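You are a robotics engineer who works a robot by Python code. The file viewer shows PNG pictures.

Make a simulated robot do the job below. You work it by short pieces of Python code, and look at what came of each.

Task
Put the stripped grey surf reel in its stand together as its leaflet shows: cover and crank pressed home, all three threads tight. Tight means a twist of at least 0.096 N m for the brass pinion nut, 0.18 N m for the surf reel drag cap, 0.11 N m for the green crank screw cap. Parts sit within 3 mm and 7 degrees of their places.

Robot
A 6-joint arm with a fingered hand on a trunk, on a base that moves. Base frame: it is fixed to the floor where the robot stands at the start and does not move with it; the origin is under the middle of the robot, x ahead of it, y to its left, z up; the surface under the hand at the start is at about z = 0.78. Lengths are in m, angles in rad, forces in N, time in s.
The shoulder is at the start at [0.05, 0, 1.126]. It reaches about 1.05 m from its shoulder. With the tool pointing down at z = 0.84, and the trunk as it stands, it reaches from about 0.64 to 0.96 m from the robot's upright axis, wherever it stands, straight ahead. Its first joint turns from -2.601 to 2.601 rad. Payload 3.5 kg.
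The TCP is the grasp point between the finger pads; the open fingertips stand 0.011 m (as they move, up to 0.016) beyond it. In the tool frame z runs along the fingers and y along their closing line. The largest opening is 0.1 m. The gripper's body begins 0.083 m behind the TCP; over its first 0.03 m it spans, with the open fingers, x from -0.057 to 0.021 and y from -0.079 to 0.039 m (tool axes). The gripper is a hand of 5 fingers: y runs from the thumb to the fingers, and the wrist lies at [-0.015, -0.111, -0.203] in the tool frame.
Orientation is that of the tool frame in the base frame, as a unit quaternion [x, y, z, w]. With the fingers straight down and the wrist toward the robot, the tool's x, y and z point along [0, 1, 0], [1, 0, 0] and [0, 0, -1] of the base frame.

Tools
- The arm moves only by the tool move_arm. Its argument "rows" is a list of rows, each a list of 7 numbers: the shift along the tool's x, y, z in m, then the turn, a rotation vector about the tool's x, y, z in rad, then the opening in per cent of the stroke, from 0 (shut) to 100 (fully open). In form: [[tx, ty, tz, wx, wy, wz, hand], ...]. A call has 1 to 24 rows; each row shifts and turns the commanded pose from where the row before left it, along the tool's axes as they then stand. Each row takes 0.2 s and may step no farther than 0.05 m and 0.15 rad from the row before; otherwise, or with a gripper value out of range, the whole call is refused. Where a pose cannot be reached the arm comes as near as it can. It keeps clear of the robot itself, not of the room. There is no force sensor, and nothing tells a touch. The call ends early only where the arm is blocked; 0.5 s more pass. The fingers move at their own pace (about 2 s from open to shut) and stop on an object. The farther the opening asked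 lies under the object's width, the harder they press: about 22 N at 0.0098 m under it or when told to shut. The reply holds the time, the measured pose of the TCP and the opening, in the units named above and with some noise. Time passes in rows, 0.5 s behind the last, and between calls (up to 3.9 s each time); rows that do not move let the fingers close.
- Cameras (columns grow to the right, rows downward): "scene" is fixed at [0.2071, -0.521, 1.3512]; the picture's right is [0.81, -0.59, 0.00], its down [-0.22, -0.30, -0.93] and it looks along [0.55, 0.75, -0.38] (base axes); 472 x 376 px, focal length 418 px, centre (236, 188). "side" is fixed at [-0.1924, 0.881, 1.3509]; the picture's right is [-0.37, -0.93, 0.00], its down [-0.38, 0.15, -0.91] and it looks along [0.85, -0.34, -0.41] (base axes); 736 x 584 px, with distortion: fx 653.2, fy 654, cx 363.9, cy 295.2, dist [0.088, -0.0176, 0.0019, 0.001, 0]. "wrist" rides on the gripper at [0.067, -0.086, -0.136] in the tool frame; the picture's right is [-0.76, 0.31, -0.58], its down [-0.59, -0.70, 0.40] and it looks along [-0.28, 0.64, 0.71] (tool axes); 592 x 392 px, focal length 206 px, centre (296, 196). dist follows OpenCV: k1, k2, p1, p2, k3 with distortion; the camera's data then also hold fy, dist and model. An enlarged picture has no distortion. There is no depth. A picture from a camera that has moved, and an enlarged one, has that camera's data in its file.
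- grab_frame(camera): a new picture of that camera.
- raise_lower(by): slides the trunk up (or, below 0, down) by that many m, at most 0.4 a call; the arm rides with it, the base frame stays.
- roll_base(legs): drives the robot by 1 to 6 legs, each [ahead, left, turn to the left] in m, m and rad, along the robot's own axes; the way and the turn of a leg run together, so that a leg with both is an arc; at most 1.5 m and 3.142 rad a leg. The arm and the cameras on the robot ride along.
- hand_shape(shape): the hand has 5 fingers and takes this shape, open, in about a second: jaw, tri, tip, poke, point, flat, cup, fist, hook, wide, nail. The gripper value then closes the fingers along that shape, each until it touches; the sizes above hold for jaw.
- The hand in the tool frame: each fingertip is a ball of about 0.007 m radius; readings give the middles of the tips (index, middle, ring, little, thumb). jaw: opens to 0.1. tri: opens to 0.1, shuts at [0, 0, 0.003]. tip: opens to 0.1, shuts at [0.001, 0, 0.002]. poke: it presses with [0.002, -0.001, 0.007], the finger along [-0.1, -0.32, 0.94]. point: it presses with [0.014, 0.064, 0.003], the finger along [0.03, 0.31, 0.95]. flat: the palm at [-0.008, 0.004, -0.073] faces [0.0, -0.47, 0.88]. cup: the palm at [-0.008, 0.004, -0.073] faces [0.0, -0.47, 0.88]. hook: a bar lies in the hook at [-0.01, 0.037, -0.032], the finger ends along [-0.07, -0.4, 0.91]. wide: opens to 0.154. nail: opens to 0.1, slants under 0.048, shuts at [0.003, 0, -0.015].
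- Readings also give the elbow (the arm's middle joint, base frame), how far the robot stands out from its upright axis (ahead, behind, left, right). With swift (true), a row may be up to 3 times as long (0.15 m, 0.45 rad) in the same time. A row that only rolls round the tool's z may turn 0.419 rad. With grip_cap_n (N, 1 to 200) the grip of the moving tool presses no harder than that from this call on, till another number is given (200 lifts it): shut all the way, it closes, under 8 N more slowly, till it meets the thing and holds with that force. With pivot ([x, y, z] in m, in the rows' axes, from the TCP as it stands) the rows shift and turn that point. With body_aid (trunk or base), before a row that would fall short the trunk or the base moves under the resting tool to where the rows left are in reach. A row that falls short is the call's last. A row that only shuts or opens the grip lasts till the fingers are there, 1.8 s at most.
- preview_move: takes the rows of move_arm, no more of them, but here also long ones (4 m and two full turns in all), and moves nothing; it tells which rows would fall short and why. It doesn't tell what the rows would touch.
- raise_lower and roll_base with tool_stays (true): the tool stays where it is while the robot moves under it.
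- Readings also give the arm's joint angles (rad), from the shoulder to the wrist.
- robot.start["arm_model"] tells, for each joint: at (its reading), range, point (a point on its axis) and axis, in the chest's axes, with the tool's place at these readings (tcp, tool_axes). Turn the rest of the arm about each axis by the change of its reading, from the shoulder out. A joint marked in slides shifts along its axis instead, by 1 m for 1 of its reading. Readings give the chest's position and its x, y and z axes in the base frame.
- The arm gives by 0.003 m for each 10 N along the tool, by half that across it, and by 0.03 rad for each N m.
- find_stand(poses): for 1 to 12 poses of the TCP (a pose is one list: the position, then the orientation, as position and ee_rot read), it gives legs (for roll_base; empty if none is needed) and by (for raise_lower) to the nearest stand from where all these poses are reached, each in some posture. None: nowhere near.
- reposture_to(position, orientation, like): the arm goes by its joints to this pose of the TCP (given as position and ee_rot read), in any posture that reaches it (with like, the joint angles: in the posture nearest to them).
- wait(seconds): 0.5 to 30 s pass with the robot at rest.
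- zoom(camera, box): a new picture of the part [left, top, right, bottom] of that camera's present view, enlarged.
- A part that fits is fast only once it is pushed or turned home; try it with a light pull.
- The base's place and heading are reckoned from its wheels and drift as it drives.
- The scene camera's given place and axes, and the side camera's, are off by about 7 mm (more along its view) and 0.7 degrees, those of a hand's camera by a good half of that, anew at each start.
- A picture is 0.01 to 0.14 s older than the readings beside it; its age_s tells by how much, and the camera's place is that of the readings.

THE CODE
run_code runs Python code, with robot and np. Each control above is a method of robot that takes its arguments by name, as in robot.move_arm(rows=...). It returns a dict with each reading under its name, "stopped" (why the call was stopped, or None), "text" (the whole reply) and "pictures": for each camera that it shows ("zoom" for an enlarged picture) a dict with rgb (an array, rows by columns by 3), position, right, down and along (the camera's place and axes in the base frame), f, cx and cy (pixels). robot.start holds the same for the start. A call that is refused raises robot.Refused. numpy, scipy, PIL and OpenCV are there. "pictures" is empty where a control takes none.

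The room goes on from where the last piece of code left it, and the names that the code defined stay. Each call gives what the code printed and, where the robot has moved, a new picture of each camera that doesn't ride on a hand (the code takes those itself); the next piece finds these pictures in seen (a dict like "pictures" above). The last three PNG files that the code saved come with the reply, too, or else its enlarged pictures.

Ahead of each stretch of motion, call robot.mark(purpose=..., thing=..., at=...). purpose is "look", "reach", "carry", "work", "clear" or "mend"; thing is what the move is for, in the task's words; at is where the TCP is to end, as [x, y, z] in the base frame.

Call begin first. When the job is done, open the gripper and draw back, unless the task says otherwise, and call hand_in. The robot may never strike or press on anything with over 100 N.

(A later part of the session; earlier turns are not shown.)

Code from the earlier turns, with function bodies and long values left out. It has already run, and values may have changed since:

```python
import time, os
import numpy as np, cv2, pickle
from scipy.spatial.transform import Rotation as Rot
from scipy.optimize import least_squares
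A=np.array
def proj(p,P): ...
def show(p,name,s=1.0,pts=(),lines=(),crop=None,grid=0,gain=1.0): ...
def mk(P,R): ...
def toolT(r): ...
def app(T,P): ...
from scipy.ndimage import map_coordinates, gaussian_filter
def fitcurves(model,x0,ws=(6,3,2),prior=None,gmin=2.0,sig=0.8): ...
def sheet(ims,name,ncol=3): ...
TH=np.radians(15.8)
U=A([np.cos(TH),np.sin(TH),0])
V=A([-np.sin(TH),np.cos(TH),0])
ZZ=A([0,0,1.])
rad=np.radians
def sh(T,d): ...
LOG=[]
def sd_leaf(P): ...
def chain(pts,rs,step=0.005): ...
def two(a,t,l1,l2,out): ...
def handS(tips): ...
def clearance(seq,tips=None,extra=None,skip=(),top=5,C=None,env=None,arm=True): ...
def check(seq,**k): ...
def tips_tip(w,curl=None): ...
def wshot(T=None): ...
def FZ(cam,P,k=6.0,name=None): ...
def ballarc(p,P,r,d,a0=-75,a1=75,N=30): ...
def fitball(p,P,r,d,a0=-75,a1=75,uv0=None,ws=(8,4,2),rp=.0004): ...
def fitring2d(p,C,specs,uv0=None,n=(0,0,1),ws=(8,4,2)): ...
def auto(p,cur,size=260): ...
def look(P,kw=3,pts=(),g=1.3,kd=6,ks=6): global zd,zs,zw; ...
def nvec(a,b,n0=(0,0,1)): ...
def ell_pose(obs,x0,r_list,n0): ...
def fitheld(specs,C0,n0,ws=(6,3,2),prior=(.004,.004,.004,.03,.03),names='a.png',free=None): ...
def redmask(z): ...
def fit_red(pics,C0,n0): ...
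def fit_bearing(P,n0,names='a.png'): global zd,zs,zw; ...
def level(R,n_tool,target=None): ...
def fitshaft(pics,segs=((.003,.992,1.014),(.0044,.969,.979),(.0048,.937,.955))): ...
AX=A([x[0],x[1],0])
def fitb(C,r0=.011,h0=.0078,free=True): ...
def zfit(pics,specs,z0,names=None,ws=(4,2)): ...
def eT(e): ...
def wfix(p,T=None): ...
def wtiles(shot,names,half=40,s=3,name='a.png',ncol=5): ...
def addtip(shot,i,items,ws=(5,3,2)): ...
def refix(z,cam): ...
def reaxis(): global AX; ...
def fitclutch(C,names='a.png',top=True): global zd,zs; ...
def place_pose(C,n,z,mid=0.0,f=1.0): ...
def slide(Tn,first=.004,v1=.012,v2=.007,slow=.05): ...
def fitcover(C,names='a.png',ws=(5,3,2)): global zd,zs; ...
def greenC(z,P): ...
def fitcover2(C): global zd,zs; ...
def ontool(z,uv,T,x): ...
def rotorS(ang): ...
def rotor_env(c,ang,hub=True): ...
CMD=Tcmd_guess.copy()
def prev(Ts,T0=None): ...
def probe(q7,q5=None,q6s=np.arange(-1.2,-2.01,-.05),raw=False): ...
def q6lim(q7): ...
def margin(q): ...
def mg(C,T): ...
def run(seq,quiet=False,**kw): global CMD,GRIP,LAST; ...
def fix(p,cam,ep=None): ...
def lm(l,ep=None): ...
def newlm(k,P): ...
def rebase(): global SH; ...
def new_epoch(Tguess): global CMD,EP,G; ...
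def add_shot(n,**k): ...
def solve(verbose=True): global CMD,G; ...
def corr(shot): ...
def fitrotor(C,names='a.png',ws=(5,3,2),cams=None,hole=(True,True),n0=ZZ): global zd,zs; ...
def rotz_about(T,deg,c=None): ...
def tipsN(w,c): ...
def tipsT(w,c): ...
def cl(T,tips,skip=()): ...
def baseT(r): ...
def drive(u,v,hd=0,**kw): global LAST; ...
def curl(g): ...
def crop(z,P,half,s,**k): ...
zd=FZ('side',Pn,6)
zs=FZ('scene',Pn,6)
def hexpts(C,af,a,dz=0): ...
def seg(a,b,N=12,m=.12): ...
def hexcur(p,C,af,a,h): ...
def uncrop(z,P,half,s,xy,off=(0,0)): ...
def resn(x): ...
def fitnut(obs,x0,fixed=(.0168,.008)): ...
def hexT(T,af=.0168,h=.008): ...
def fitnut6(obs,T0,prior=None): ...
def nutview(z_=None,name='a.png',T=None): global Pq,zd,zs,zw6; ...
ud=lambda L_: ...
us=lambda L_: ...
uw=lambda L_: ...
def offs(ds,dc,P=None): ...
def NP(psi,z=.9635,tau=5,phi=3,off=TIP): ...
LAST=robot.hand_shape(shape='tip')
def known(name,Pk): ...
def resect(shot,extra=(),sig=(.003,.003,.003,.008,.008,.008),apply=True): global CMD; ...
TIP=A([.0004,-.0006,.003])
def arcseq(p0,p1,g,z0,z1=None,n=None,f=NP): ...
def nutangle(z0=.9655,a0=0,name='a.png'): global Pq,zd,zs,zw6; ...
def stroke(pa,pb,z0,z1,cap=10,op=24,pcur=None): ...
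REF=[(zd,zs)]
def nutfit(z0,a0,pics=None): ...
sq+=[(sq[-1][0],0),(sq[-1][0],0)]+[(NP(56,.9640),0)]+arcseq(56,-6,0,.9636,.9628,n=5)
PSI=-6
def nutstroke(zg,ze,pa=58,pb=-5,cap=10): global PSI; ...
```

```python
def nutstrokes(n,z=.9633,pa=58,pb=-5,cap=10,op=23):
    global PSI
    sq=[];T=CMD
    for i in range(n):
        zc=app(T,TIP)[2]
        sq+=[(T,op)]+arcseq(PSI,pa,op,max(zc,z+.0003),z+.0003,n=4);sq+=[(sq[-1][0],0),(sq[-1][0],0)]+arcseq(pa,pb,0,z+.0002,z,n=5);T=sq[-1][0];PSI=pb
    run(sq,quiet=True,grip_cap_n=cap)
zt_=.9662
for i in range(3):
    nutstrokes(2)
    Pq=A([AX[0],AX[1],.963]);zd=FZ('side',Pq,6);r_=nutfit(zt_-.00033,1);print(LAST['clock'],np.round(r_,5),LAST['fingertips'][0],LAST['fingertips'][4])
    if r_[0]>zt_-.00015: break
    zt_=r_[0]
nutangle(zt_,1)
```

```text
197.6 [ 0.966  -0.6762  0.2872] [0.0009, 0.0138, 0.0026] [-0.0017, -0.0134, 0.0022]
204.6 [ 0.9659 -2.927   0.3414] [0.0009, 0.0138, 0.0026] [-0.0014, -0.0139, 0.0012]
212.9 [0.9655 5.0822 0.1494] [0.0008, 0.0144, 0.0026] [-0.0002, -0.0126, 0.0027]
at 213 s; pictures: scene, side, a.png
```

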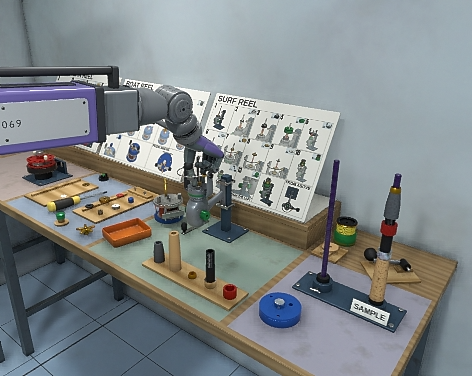

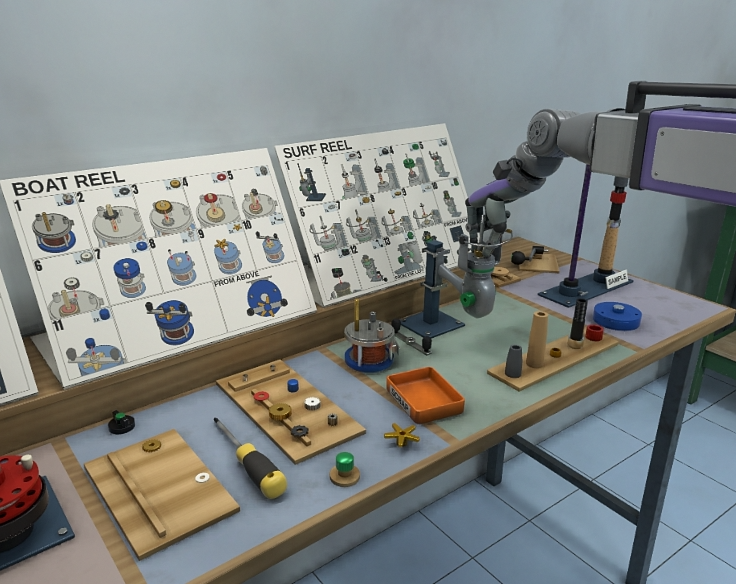

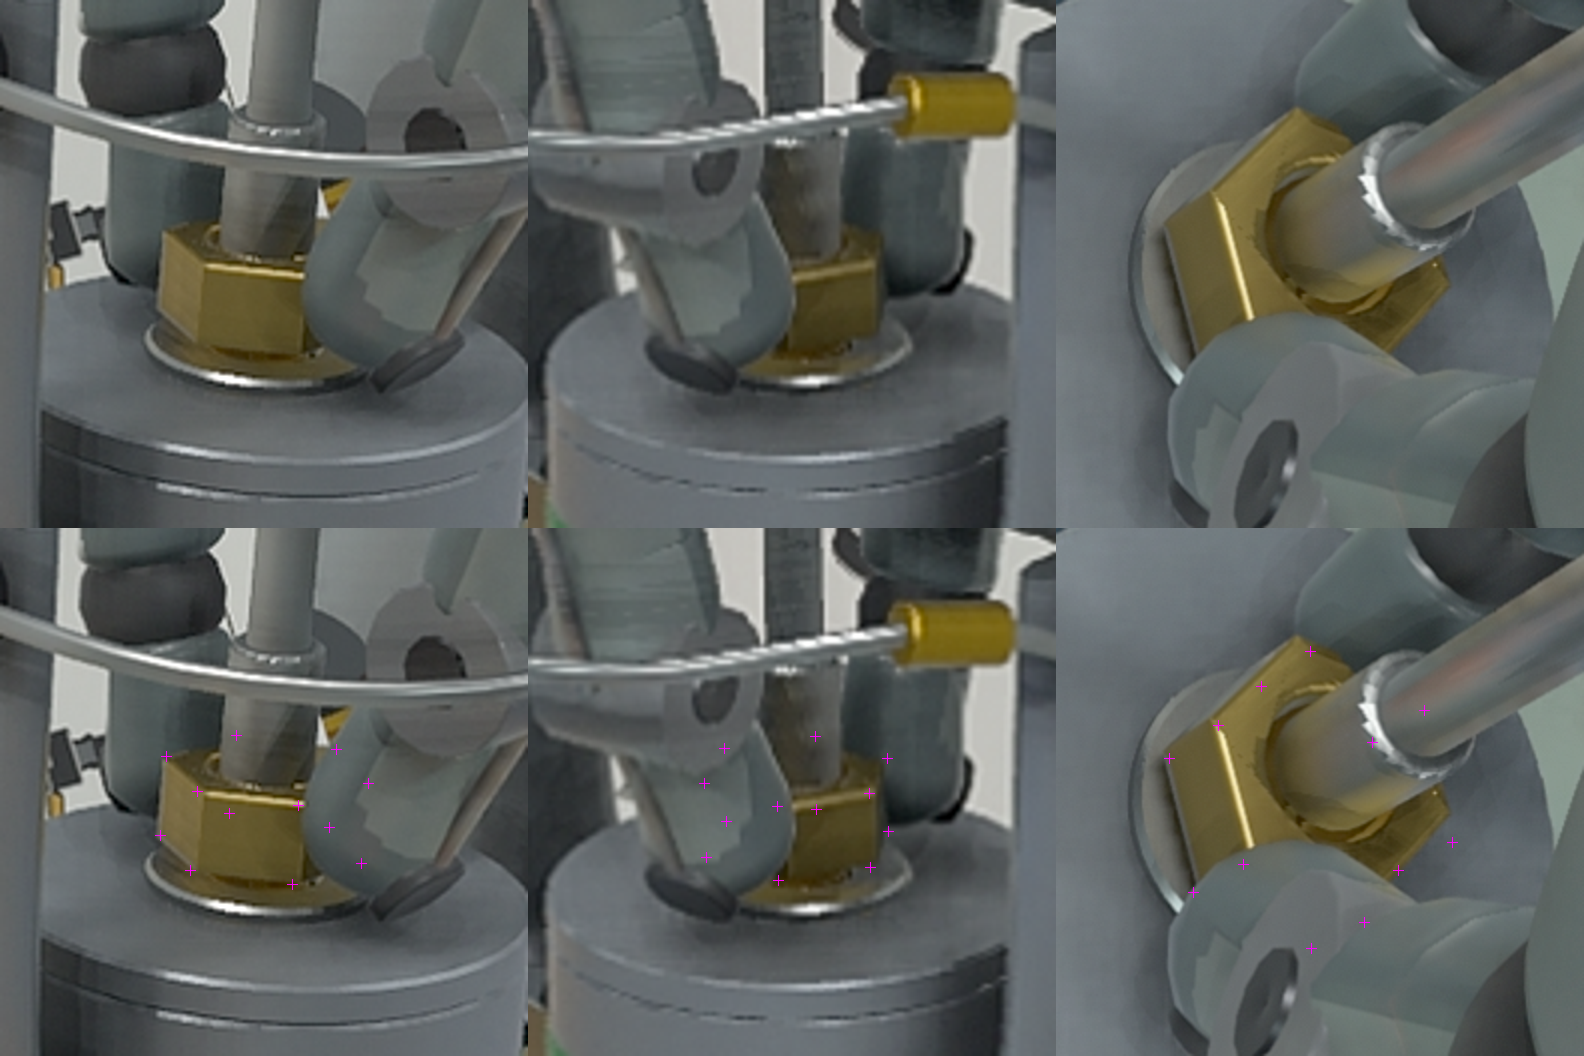

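```python
for T,g,r in LOG[-9:]:
    Tm=toolT(r);e=Tm[:3,3]-T[:3,3];print(r['clock'],np.round(e*1000,1),Rot.from_matrix(Tm[:3,:3]@T[:3,:3].T).as_rotvec(),r['grip_width'],r['chest position'][2],r['joint angles'],r['robot x, y, heading'])
print(LAST['text'])
```

```text
167.5 [ 3.1 -4.6  2.5] [ 0.0031 -0.0027 -0.0094] 0.0273 1.2075 [0.208, 1.513, 0.0, 0.086, 0.452, -1.093, -0.724] [0.0416, 0.1623, 0.267]
170.4 [ 0.5 -4.4  1.7] [-0.0047  0.0033 -0.0104] 0.0189 1.2074 [0.131, 1.51, 0.0, 0.054, 0.113, -0.923, -0.054] [0.0416, 0.1623, 0.267]
175.3 [ 1.6 -4.8  1.5] [-0.0005 -0.0026 -0.0133] 0.0133 1.2075 [0.129, 1.506, 0.0, 0.052, 0.103, -0.913, -0.028] [0.0416, 0.1623, 0.267]
180.5 [ 1.3 -5.4  2. ] [-0.0008  0.0037 -0.0091] 0.0123 1.2075 [0.211, 1.511, 0.0, 0.089, 0.463, -1.114, -0.757] [0.0416, 0.1623, 0.267]
185.4 [ 1.4 -4.6  2.2] [-0.0036 -0.     -0.0131] 0.0095 1.2075 [0.129, 1.506, 0.0, 0.052, 0.105, -0.913, -0.035] [0.0416, 0.1623, 0.267]
190.3 [-0.3 -5.   0.4] [-0.0005  0.0025 -0.015 ] 0.012 1.2099 [0.131, 1.506, 0.0, 0.052, 0.117, -0.92, -0.052] [0.0416, 0.1623, 0.267]
197.6 [-0.3 -4.8  0.1] [-0.0036  0.005  -0.0148] 0.0214 1.2098 [0.131, 1.508, 0.0, 0.054, 0.115, -0.923, -0.052] [0.0416, 0.1623, 0.267]
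204.6 [-0.4 -5.5  0.5] [-0.0019  0.0035 -0.0092] 0.0203 1.2098 [0.133, 1.508, 0.0, 0.052, 0.12, -0.922, -0.063] [0.0416, 0.1623, 0.267]
212.9 [-0.1 -5.5  2.7] [ 0.001   0.0037 -0.0078] 0.019 1.2098 [0.134, 1.508, 0.0, 0.052, 0.122, -0.922, -0.063] [0.0416, 0.1623, 0.267]
clock: 212.9
position: [0.7086, 0.2991, 0.9689]
ee_rot: [0.638, 0.768, 0.007, -0.052]
grip_width: 0.019
shape: tip
fingertips: [[0.0008, 0.0144, 0.0026], [-0.0079, -0.0166, -0.0489], [-0.0229, -0.0195, -0.0544], [-0.0316, -0.017, -0.0625], [-0.0002, -0.0126, 0.0027]]
joint angles: [0.134, 1.508, 0.0, 0.052, 0.122, -0.922, -0.063]
elbow: [0.5163, 0.2326, 1.1803]
joints allow a turn about the tool's z of: [2.094, -2.094]
trunk travel left (down, up): [-0.704, 0.006]
robot x, y, heading: [0.0416, 0.1623, 0.267]
stands out: [0.726, 0.349, 0.316, 0.313]
chest position: [0.043, 0.163, 1.2098]
chest axes: [[0.9636, 0.2672, -0.0005], [-0.2672, 0.9636, -0.0006], [0.0003, 0.0007, 1.0]]
at 213 s; pictures: none, as the robot has not moved
```

```python
def tmatch(z0,P0,z1,P1,half=22,sr=12):
    a=proj(z0,P0);b=proj(z1,P1)
    g0=z0['rgb'].astype(np.float32);g1=z1['rgb'].astype(np.float32)
    t=cv2.getRectSubPix(g0,(2*half+1,2*half+1),(float(a[0]),float(a[1])));s=cv2.getRectSubPix(g1,(2*(half+sr)+1,2*(half+sr)+1),(float(b[0]),float(b[1])))
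    m=cv2.matchTemplate(s,t,cv2.TM_CCOEFF_NORMED);iy,ix=np.unravel_index(m.argmax(),m.shape);d=A([ix,iy],float)
    if 0<ix<m.shape[1]-1 and 0<iy<m.shape[0]-1:
        d[0]+=.5*(m[iy,ix-1]-m[iy,ix+1])/(m[iy,ix-1]-2*m[iy,ix]+m[iy,ix+1]);d[1]+=.5*(m[iy-1,ix]-m[iy+1,ix])/(m[iy-1,ix]-2*m[iy,ix]+m[iy+1,ix])
    return b+d-sr,float(m.max())
TREF=NP(-6,.9630)
def drift(pts_side=([.010,.031,-.076],),pts_scene=([-.044,.027,-.0776],[.006,-.028,-.085])):
    zd_,zs_=FZ('side',Pq,6),FZ('scene',Pq,6);ob=[]
    for z0,z1,L_ in((REF[0][0],zd_,pts_side),(REF[0][1],zs_,pts_scene)):
        for p in L_:
            uv,sc=tmatch(z0,app(TREF,p),z1,app(CMD,p));ob.append((z1,app(CMD,p),uv));print('  match',np.round(uv-proj(z1,app(CMD,p)),2),round(sc,3),proj(z1,app(CMD,p)).round())
    so=least_squares(lambda x:np.concatenate([proj(z,P+x)-uv for z,P,uv in ob]),np.zeros(3),x_scale=1e-3);return so.x,so.fun
d,f=drift();print(d@U*1e3,d@V*1e3,d[2]*1e3,f)
sheet([show(REF[0][0],None,1),show(zd,None,1),show(REF[0][1],None,1.5),show(zs,None,1.5)],'a.png',2)
```

```text
match [ 6.21 -0.11] 0.96 [300.  -3.]
  match [-0.01 -0.01] 0.972 [382.  22.]
  match [ 0.66 -0.36] 0.975 [193. -11.]
-1.1913245883823211 -1.1470215124620453 0.36538967227634167 [-0.2294 -0.8468  0.3493  0.4303 -0.6339  0.7308]
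at 213 s; pictures: a.png
```

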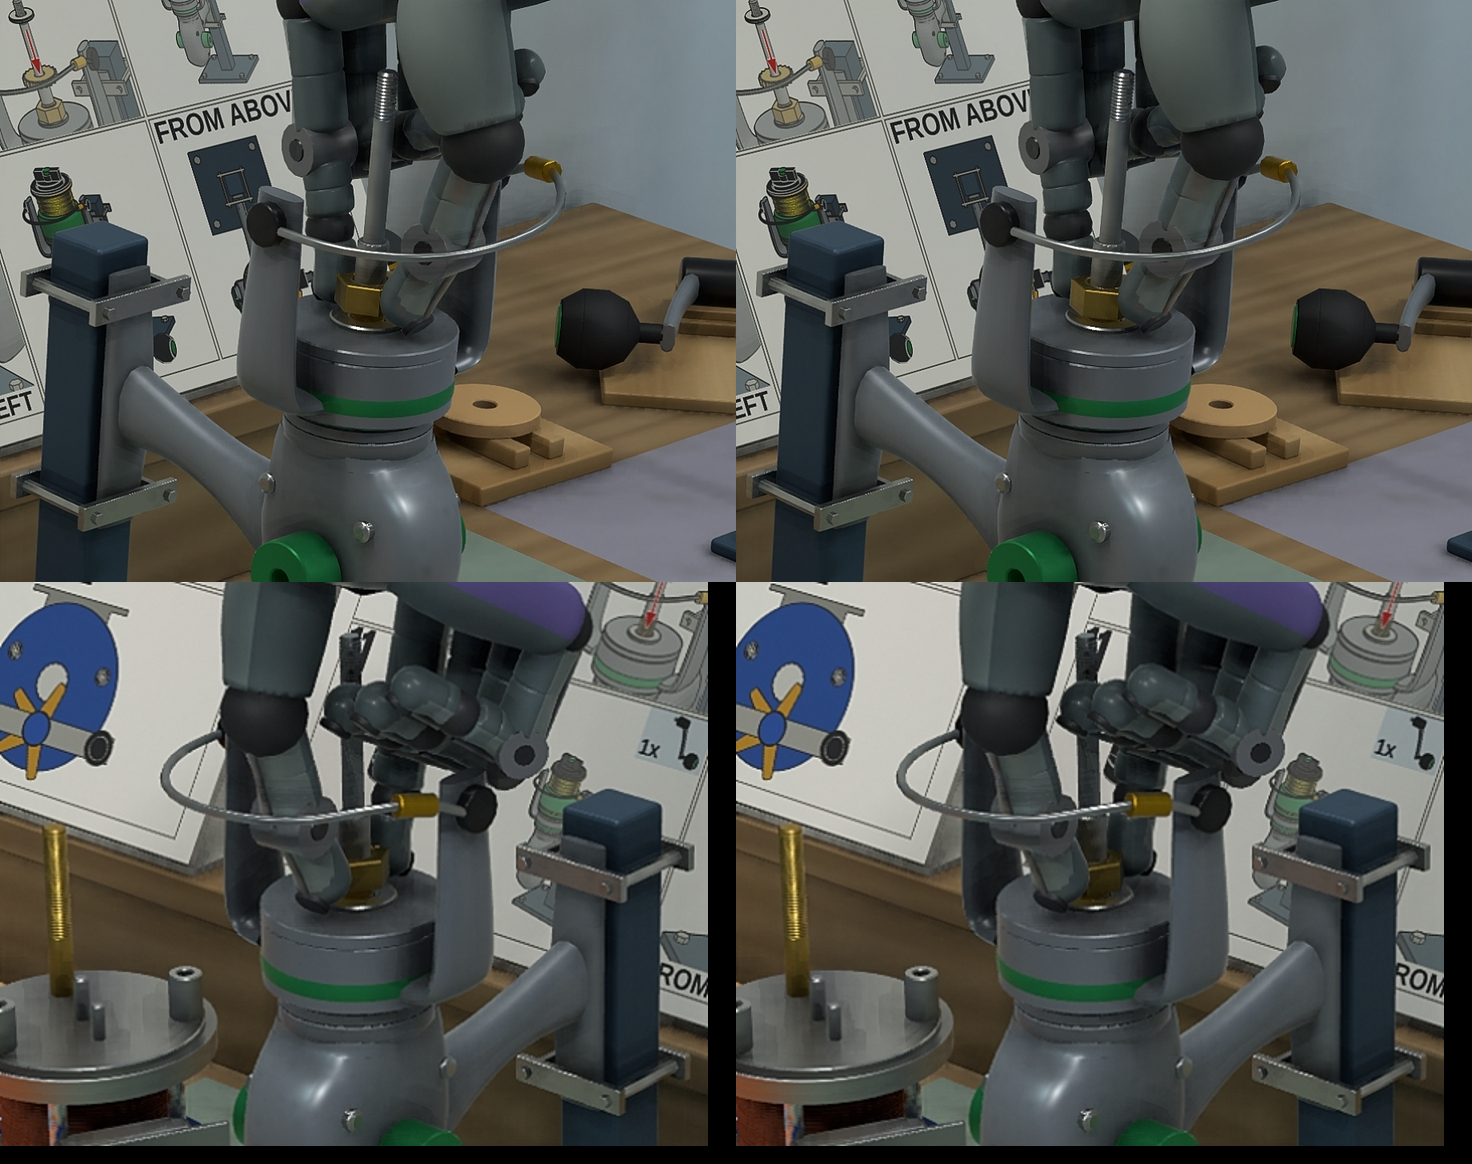

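```python
CMD=sh(CMD,d*.9)
def nutmeas(z0):
    global zd
    zd=FZ('side',A([AX[0],AX[1],.963]),6)
    rs=[nutfit(z0,a) for a in(-8,0,8,16,24)];rs.sort(key=lambda r:r[2]);return rs
for i in range(2):
    nutstrokes(2,z=.9632,pb=-6)
    rs=nutmeas(zt_-.0003);print(LAST['clock'],[np.round(r,5).tolist() for r in rs],LAST['fingertips'][0],LAST['fingertips'][4])
    zt_=np.median([r[0] for r in rs])
nutangle(zt_,1);d,f=drift();print(d@U*1e3,d@V*1e3,d[2]*1e3)
```

```text
221.6 [[0.96532, -10.28804, 0.14764], [0.96516, 6.70347, 0.22375], [0.96515, 6.16843, 0.2622], [0.96514, 7.10663, 0.31417], [0.96499, 7.75082, 0.33419]] [0.0006, 0.0117, 0.0028] [-0.0024, -0.0151, 0.003]
229.1 [[0.96521, -0.68153, 0.17069], [0.96505, 7.41382, 0.19601], [0.96507, 10.16087, 0.3018], [0.96504, 0.92303, 0.37404], [0.96504, 2.80115, 0.37697]] [0.0021, 0.0127, 0.0035] [-0.0005, -0.014, 0.0036]
  match [ 3.58 -1.56] 0.946 [301.  -3.]
  match [ 1.21 -1.24] 0.938 [382.  24.]
  match [ 2.57 -0.65] 0.972 [192. -11.]
-0.20480448072633484 -1.108018338303255 0.49323560426444235
at 229 s; pictures: scene, side, a.png
```

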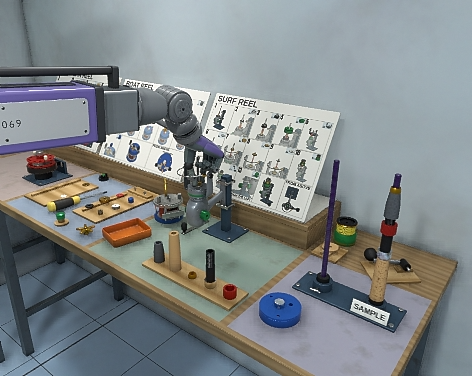

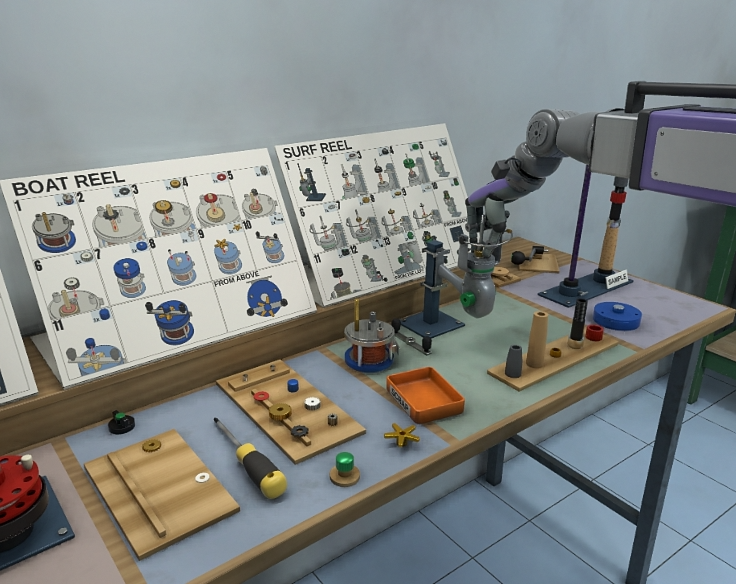

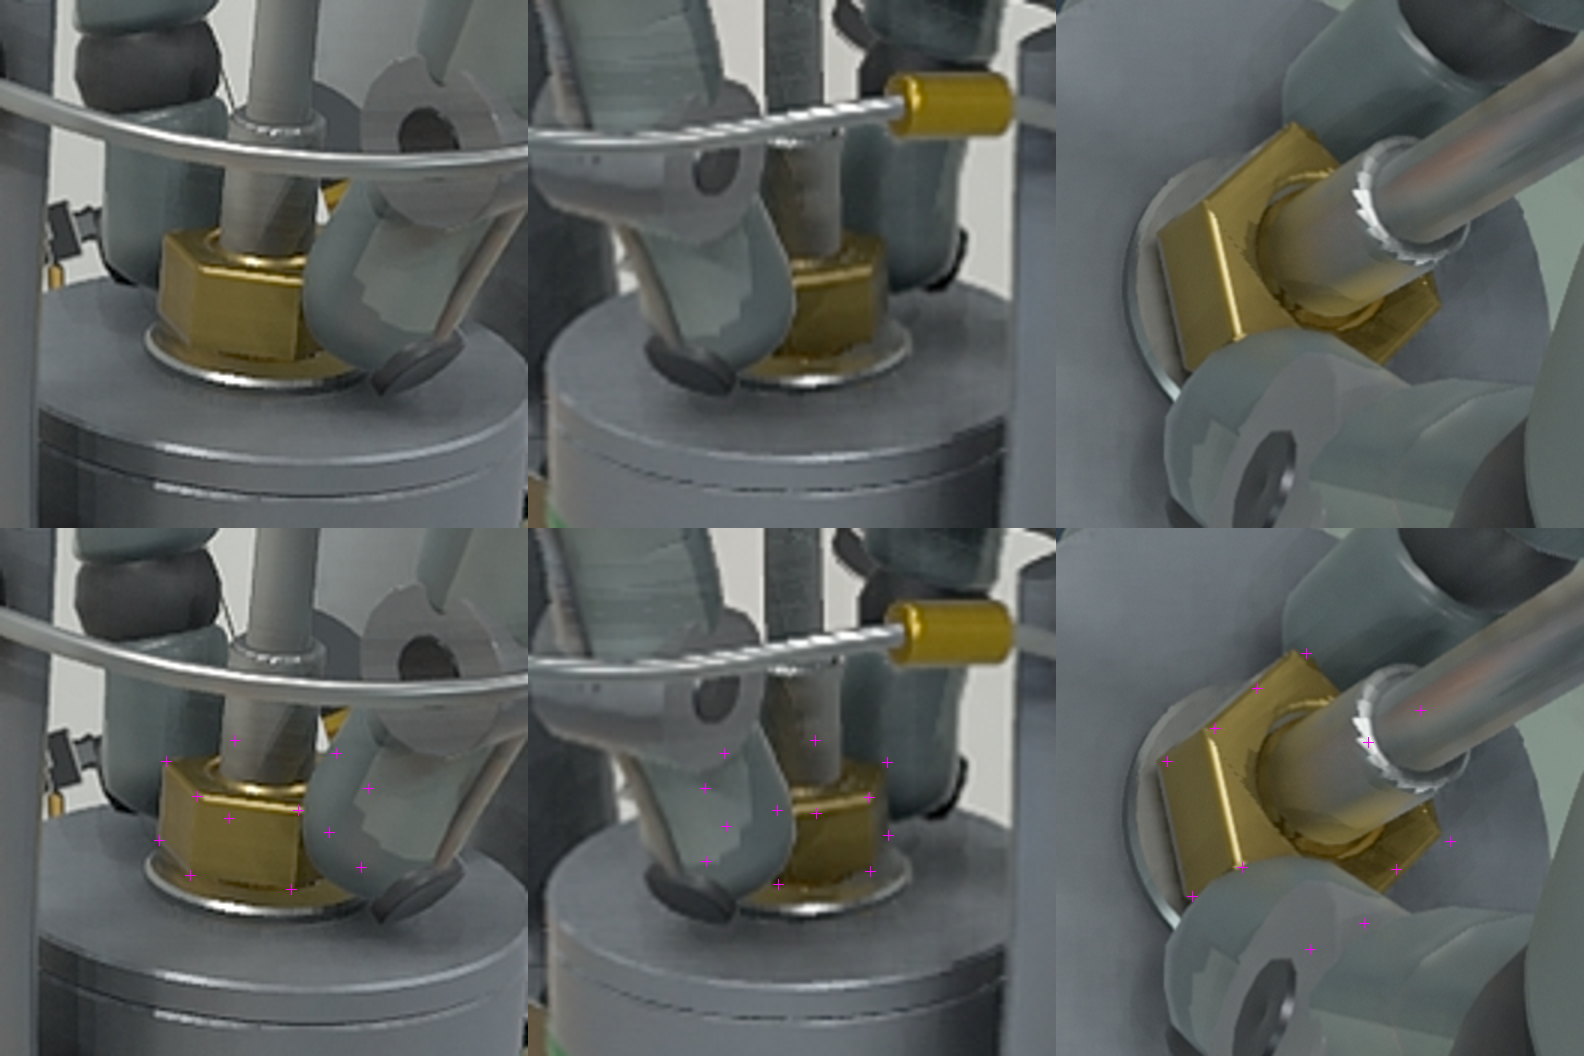

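```python
import io,contextlib
def fixdrift(g=1.0):
    global CMD
    with contextlib.redirect_stdout(io.StringIO()): d,f=drift()
    if np.linalg.norm(d)<.003: CMD=sh(CMD,d*g)
    return np.round([d@U*1e3,d@V*1e3,d[2]*1e3],2)
CMD=sh(CMD,d)
STR=[]
for i in range(3):
    nutstrokes(2,z=.9632,pb=-6)
    rs=nutmeas(zt_-.00025);zn=np.median([r[0] for r in rs]);print(LAST['clock'],round(zn,5),[round(r[1],1) for r in rs],LAST['fingertips'][0],LAST['fingertips'][4],fixdrift())
    STR.append(crop(zd,A([AX[0],AX[1],.961]),45,5))
    stop=zn>zt_-.00008;zt_=zn
    if stop: break
sheet(STR,'b.png',3)
nutangle(zt_,1)
```

```text
236.3 0.9649 [np.float64(-29.2), np.float64(27.9), np.float64(30.3), np.float64(23.0), np.float64(-2.3)] [0.0011, 0.0129, 0.003] [-0.0024, -0.0153, 0.0019] [-0.27 -1.25  0.09]
243.5 0.96467 [np.float64(-7.8), np.float64(14.7), np.float64(13.1), np.float64(13.4), np.float64(10.4)] [0.0007, 0.0112, 0.0036] [-0.0025, -0.016, 0.0033] [0.88 0.5  0.26]
251.4 0.96458 [np.float64(-6.7), np.float64(20.6), np.float64(2.1), np.float64(18.0), np.float64(-4.6)] [0.0007, 0.0129, 0.0026] [-0.0007, -0.0143, 0.0012] [-0.17  0.28 -0.04]
at 251 s; pictures: scene, side, b.png, a.png
```

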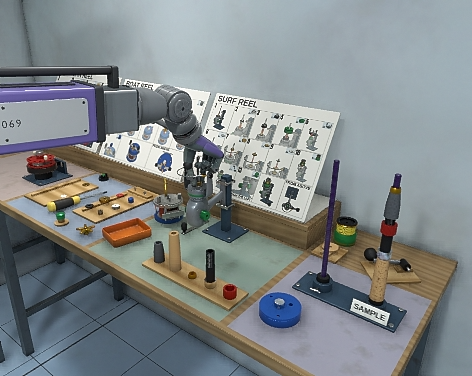

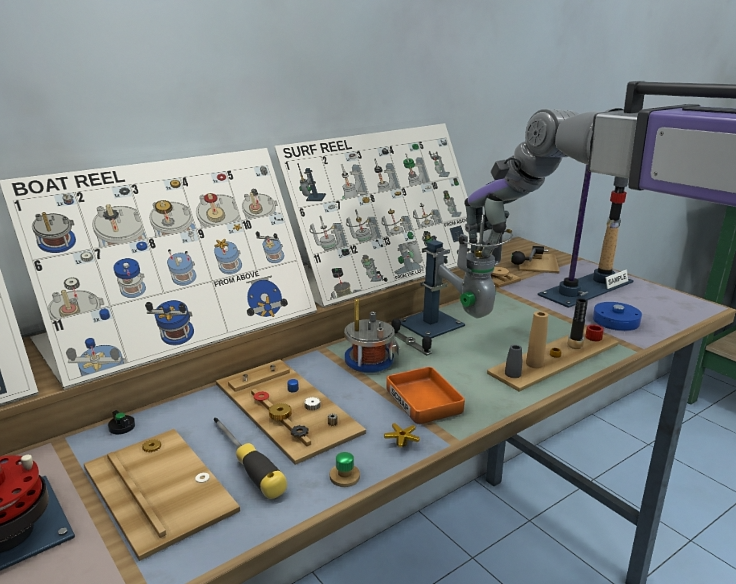

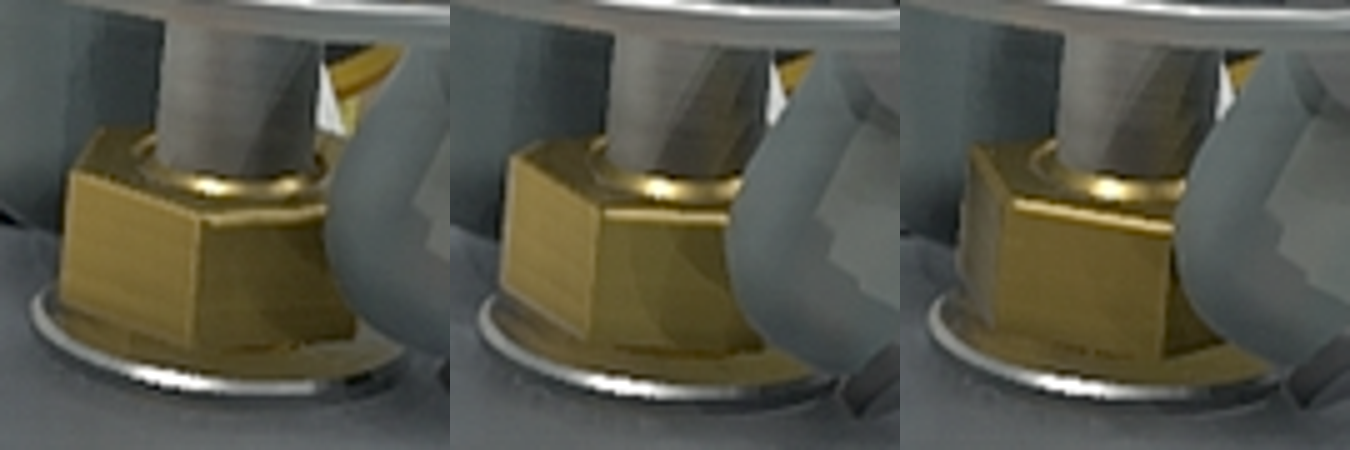

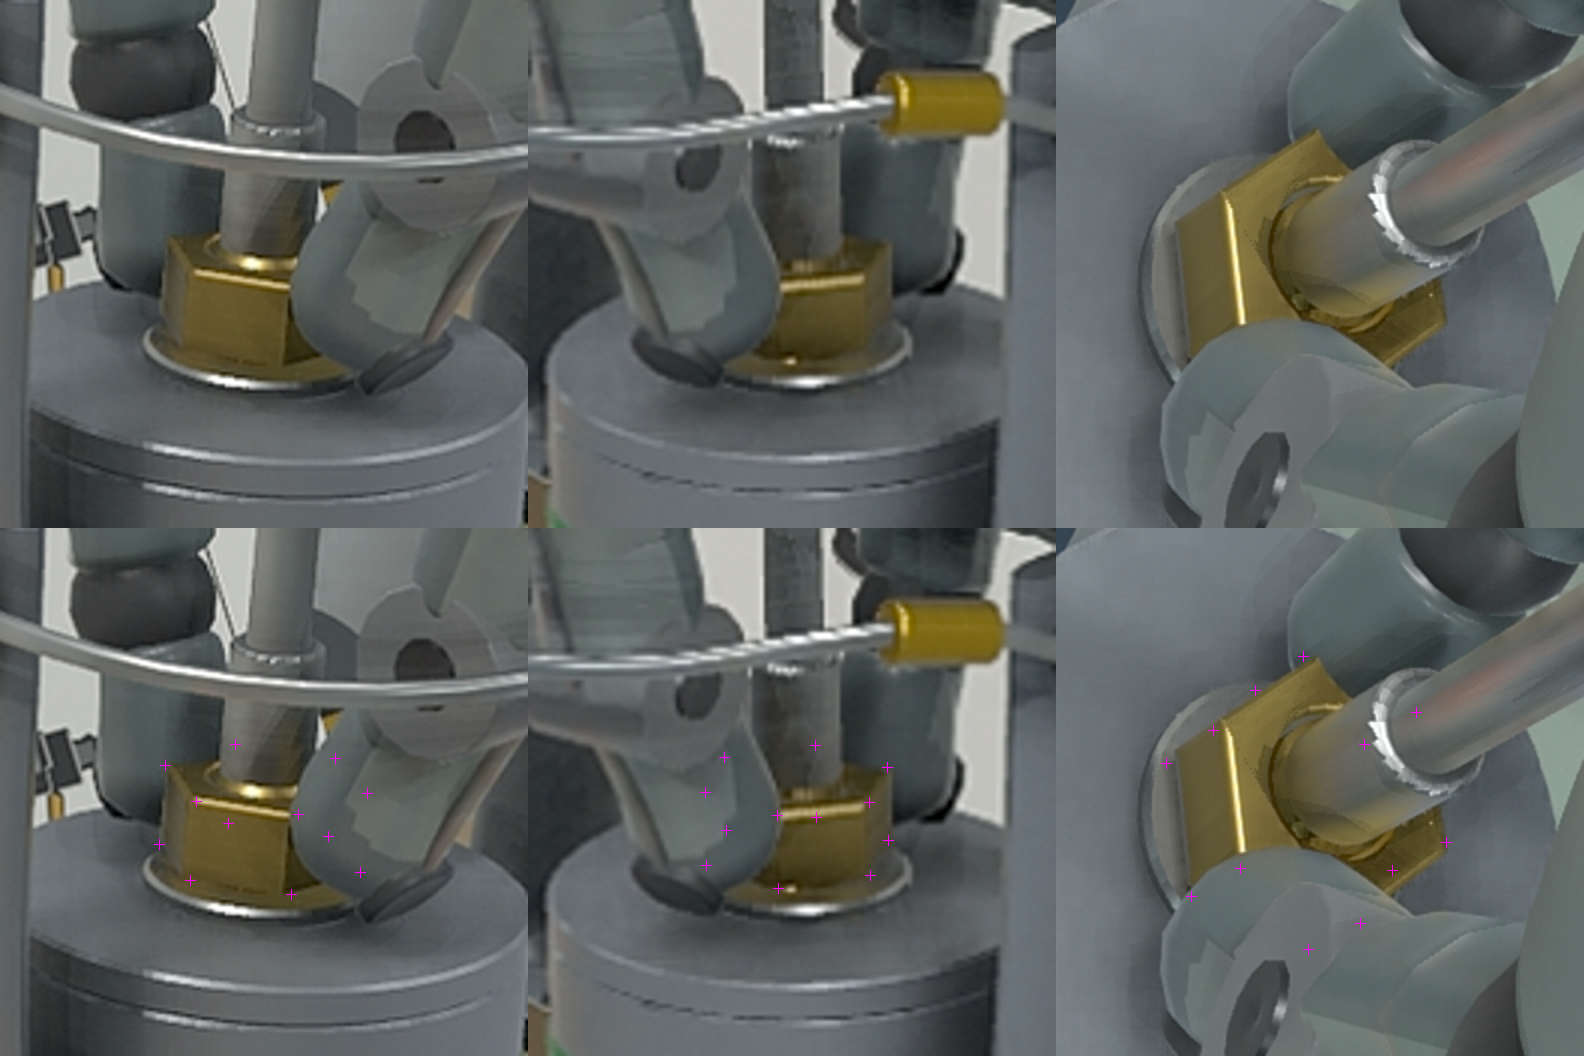

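```python
def gradim(z,sig=.7):
    if 'gx' not in z:
        im=gaussian_filter(z['rgb'].astype(float),(sig,sig,0));z['gy'],z['gx']=np.gradient(im,axis=(0,1))
        r_,g_,b_=[im[...,i] for i in range(3)];z['br']=((r_-b_)/(r_+b_+5)>.25).astype(float)
    return z
def edgescore(z,P,clip=12):
    uv=proj(z,P);t=uv[-1]-uv[0];t/=np.linalg.norm(t)+1e-9;n=A([t[1],-t[0]])
    g=np.stack([map_coordinates(z['gx'][...,c],uv.T[::-1],order=1)*n[0]+map_coordinates(z['gy'][...,c],uv.T[::-1],order=1)*n[1] for c in range(3)],-1)
    m=np.maximum(map_coordinates(z['br'],(uv+2*n).T[::-1],order=1),map_coordinates(z['br'],(uv-2*n).T[::-1],order=1))
    return (np.sqrt(np.minimum(np.linalg.norm(g,axis=-1),clip))*m).sum()*np.linalg.norm(uv[-1]-uv[0])/len(uv)
def nutgauge(pics,z0,zr=.0006):
    best=[]
    for a in np.arange(-30,30,1.5):
        for zz in np.arange(z0-zr,z0+zr+1e-6,.0002):
            c=A([AX[0],AX[1],zz]);T_,B_=hexT(mk(c,Rot.from_euler('z',TH+rad(a)).as_matrix()));s=0;L=0
            for p in pics:
                gradim(p);face=[((T_[i]+T_[i+1])/2-c)@(p['position']-(T_[i]+T_[i+1])/2)>0 for i in range(6)]
                for i in range(6):
                    if face[i]: s+=edgescore(p,seg(T_[i],T_[i+1],14))+edgescore(p,seg(B_[i],B_[i+1],14))
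                    if face[i] and face[i-1]: s+=2*edgescore(p,seg(T_[i],B_[i],12,.15))
            best.append((s,a,zz))
    best.sort(reverse=True);return best[0][1],round(best[0][2],5),round(best[0][0],1)
t0=time.time();print(nutgauge([zd,zs],.9646),nutgauge(REF[0],.9667),time.time()-t0)
```

```text
(np.float64(-4.5), np.float64(0.9648), np.float64(651.7)) (np.float64(0.0), np.float64(0.9669), np.float64(633.0)) 3.9053354263305664
at 251 s; pictures: none, as the robot has not moved
```

```python
PN=A([AX[0],AX[1],.963]);ZN=.9648
def gauge():
    global zd,zs,ZN
    zd=FZ('side',PN,6);zs=FZ('scene',PN,6);a,z_,s=nutgauge([zd,zs],ZN-.0002,.0004);ZN=z_;return float(a),float(z_),float(s)
def back(pa,op=24,z=.9635):
    global PSI
    run([(CMD,op)]+arcseq(PSI,pa,op,max(app(CMD,TIP)[2],z),z,n=4),quiet=True);PSI=pa
def turn(pb,cap=10,z=.9631,n=5,hold=2):
    global PSI
    run([(CMD,0)]*hold+arcseq(PSI,pb,0,app(CMD,TIP)[2]-.0001,z,n=n),quiet=True,grip_cap_n=cap);PSI=pb
ims=[]
for i in range(2):
    back(57);print('back',LAST['clock'],gauge(),LAST['fingertips'][0],LAST['fingertips'][4]);ims+=[crop(zd,PN,70,2.8),crop(FZ('wrist',PN,6),PN,130,1.5)]
    turn(-6);print('turn',LAST['clock'],gauge(),LAST['fingertips'][0],LAST['fingertips'][4],fixdrift(.7));ims+=[crop(zd,PN,70,2.8),crop(FZ('wrist',PN,6),PN,130,1.5)]
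sheet(ims,'a.png',4)
```

```text
back 252.9 (13.5, 0.9648, 748.2) [0.0011, 0.014, 0.0033] [-0.0016, -0.0174, 0.0016]
turn 255.6 (12.0, 0.9646, 746.7) [0.0016, 0.0116, 0.0032] [-0.0021, -0.0161, 0.0016] [0.39 0.02 0.29]
back 257.7 (13.5, 0.9646, 601.4) [0.0004, 0.0191, 0.0034] [0.0001, -0.0197, 0.0026]
turn 261.1 (6.0, 0.9642, 711.7) [0.0011, 0.0121, 0.0028] [-0.0011, -0.0147, 0.0021] [-0.12  0.08  0.34]
at 261 s; pictures: scene, side, a.png
```

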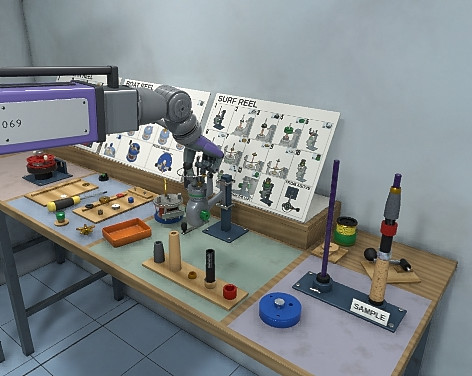

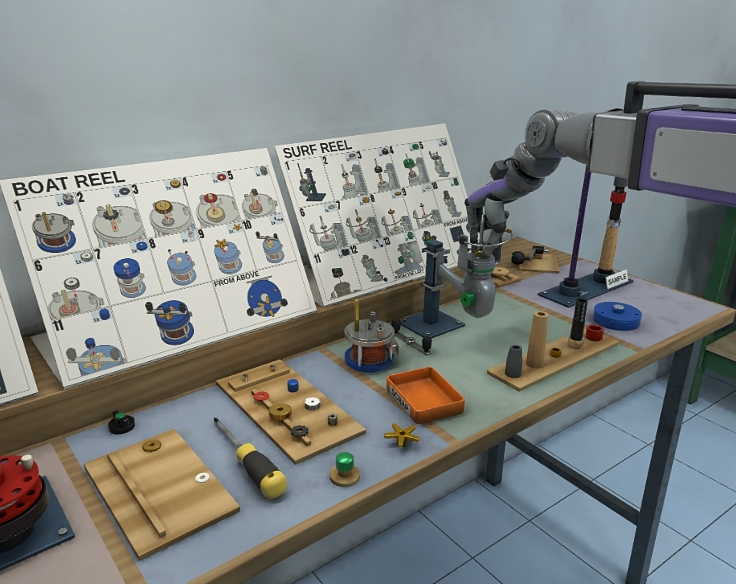

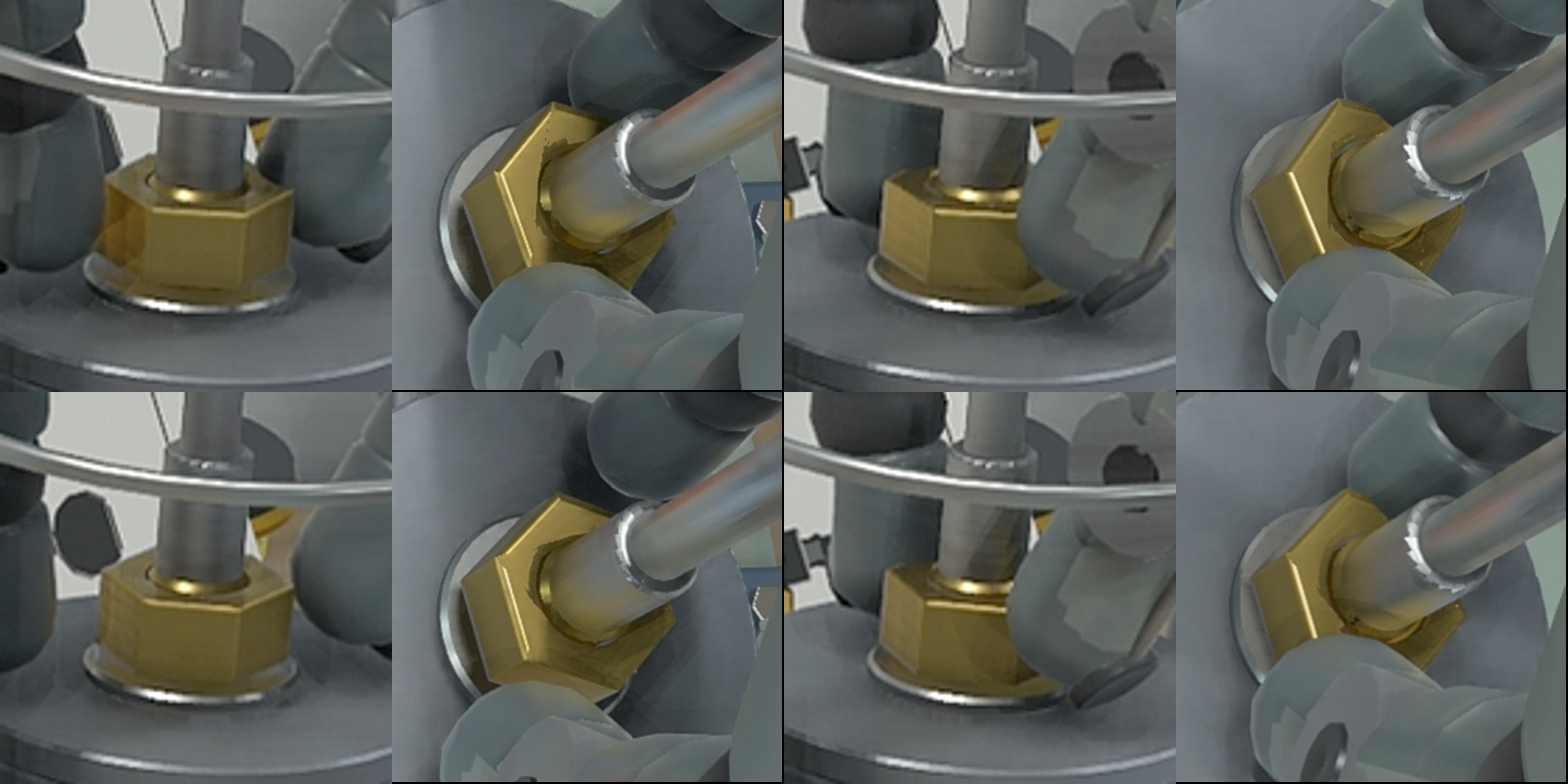

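```python
def back(pa,op=(29,28,26,24,24),z=.9635):
    global PSI
    sq=arcseq(PSI,pa,0,max(app(CMD,TIP)[2],z),z,n=4)
    run([(CMD,op[0])]+[(T,g) for (T,_),g in zip(sq,op[1:])],quiet=True);PSI=pa
ims=[]
for i in range(3):
    back(58);print('back',LAST['clock'],gauge(),LAST['fingertips'][0],LAST['fingertips'][4])
    turn(-6);g_=gauge();print('turn',LAST['clock'],g_,LAST['fingertips'][0],LAST['fingertips'][4],LAST['grip_width'],fixdrift(.7));ims+=[crop(zd,PN,70,2.8),crop(FZ('wrist',PN,6),PN,130,1.5)]
    if abs(g_[0])>16: break
sheet(ims,'a.png',4)
```

```text
back 263.4 (6.0, 0.9644, 604.8) [0.0, 0.0189, 0.0038] [0.0006, -0.02, 0.0025]
turn 266.1 (3.0, 0.964, 592.7) [0.0001, 0.0125, 0.0031] [-0.0002, -0.0154, 0.004] 0.0094 [ 0.05 -0.16 -0.23]
back 268.7 (3.0, 0.9642, 631.6) [-0.0006, 0.0193, 0.004] [0.0, -0.0193, 0.0034]
turn 271.3 (3.0, 0.9636, 684.8) [0.0006, 0.0133, 0.0033] [-0.0015, -0.0138, 0.0026] 0.0225 [-0.56 -0.19 -0.36]
back 273.5 (0.0, 0.9632, 555.6) [0.0005, 0.0189, 0.0031] [-0.0002, -0.0191, 0.0032]
turn 275.8 (-4.5, 0.9632, 674.9) [0.002, 0.0121, 0.003] [-0.0025, -0.0137, 0.0014] 0.0211 [-0.63 -0.03  0.39]
at 276 s; pictures: scene, side, a.png
```

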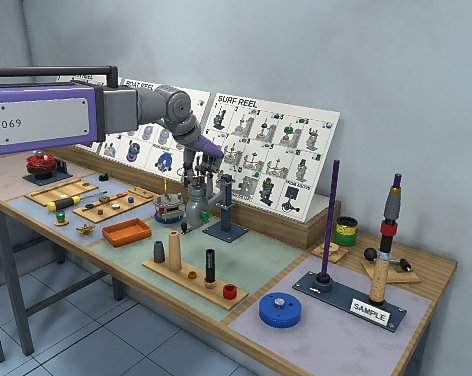

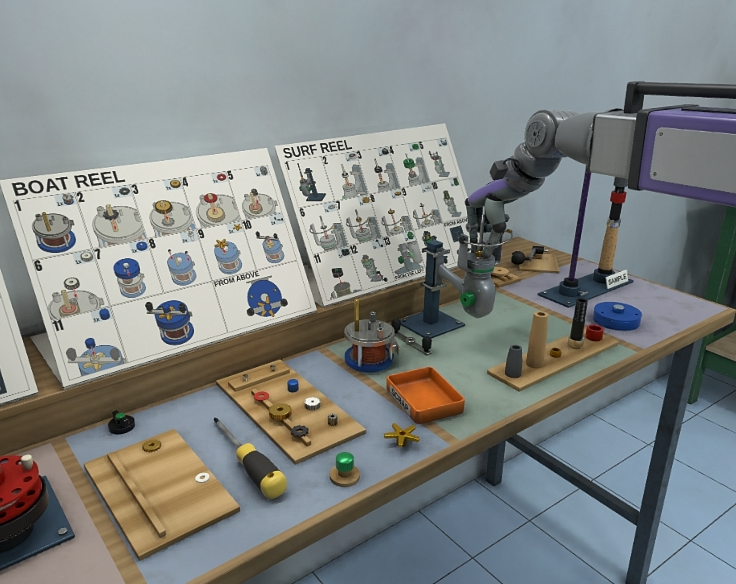

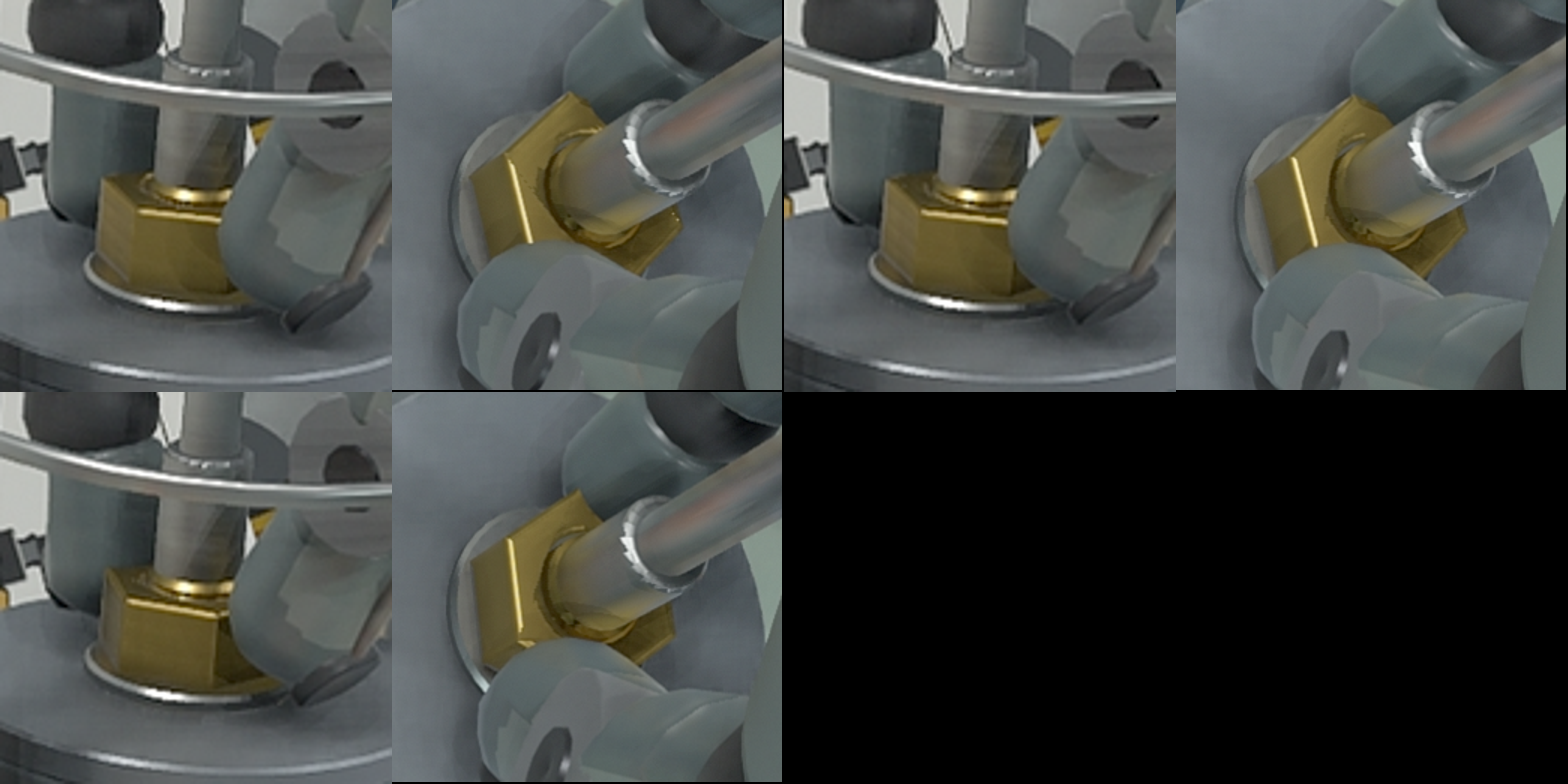

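```python
def ztop(z,a,z0):
    c=A([AX[0],AX[1],z0]);T_,B_=hexT(mk(c,Rot.from_euler('z',TH+rad(a)).as_matrix()));v=(z['position']-c)*A([1,1,0]);v/=np.linalg.norm(v)
    i=int(np.argmax([((T_[i]+T_[i+1])/2-c)@v for i in range(6)]));P=seg(T_[i],T_[i+1],12,.2);g=gaussian_filter(z['rgb'].astype(float).sum(-1),.5)
    ds=np.arange(-.0015,.0015,.00003);b=[map_coordinates(g,proj(z,P+ZZ*d).T[::-1],order=3).mean() for d in ds];return round(z0+ds[int(np.argmax(b))],5)
print('ref',ztop(REF[0][0],0,.9665),'now',ztop(zd,-4.5,.9638))
def nstroke(pa=58,pb=-6,cap=10,zg=.9634,z=.9630,n=5,hold=2):
    global PSI
    sq=arcseq(PSI,pa,0,max(app(CMD,TIP)[2],zg),zg,n=4)
    sq=[(CMD,29)]+[(T,g) for (T,_),g in zip(sq,(28,26,24,24))];sq+=[(sq[-1][0],0)]*hold+arcseq(pa,pb,0,zg-.0001,z,n=n)
    run(sq,quiet=True,grip_cap_n=cap);PSI=pb
ims=[];zp=ztop(zd,-4.5,.9638)
for i in range(4):
    nstroke();ZN=.9638;g_=gauge();zn=ztop(zd,g_[0],zp);print(LAST['clock'],g_[0],zn,LAST['fingertips'][0],LAST['fingertips'][4],LAST['grip_width'],fixdrift(.5));ims+=[crop(zd,PN,70,2.8),crop(FZ('wrist',PN,6),PN,130,1.5)]
    if abs(g_[0])>14 or zn>zp-.00003: break
    zp=zn
sheet(ims,'a.png',4)
```

```text
ref 0.96674 now 0.96392
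281.6 -16.5 0.96383 [0.001, 0.0115, 0.0025] [-0.0053, -0.0132, 0.0016] 0.0086 [ 0.1  -2.45 -0.03]
at 282 s; pictures: scene, side, a.png
```

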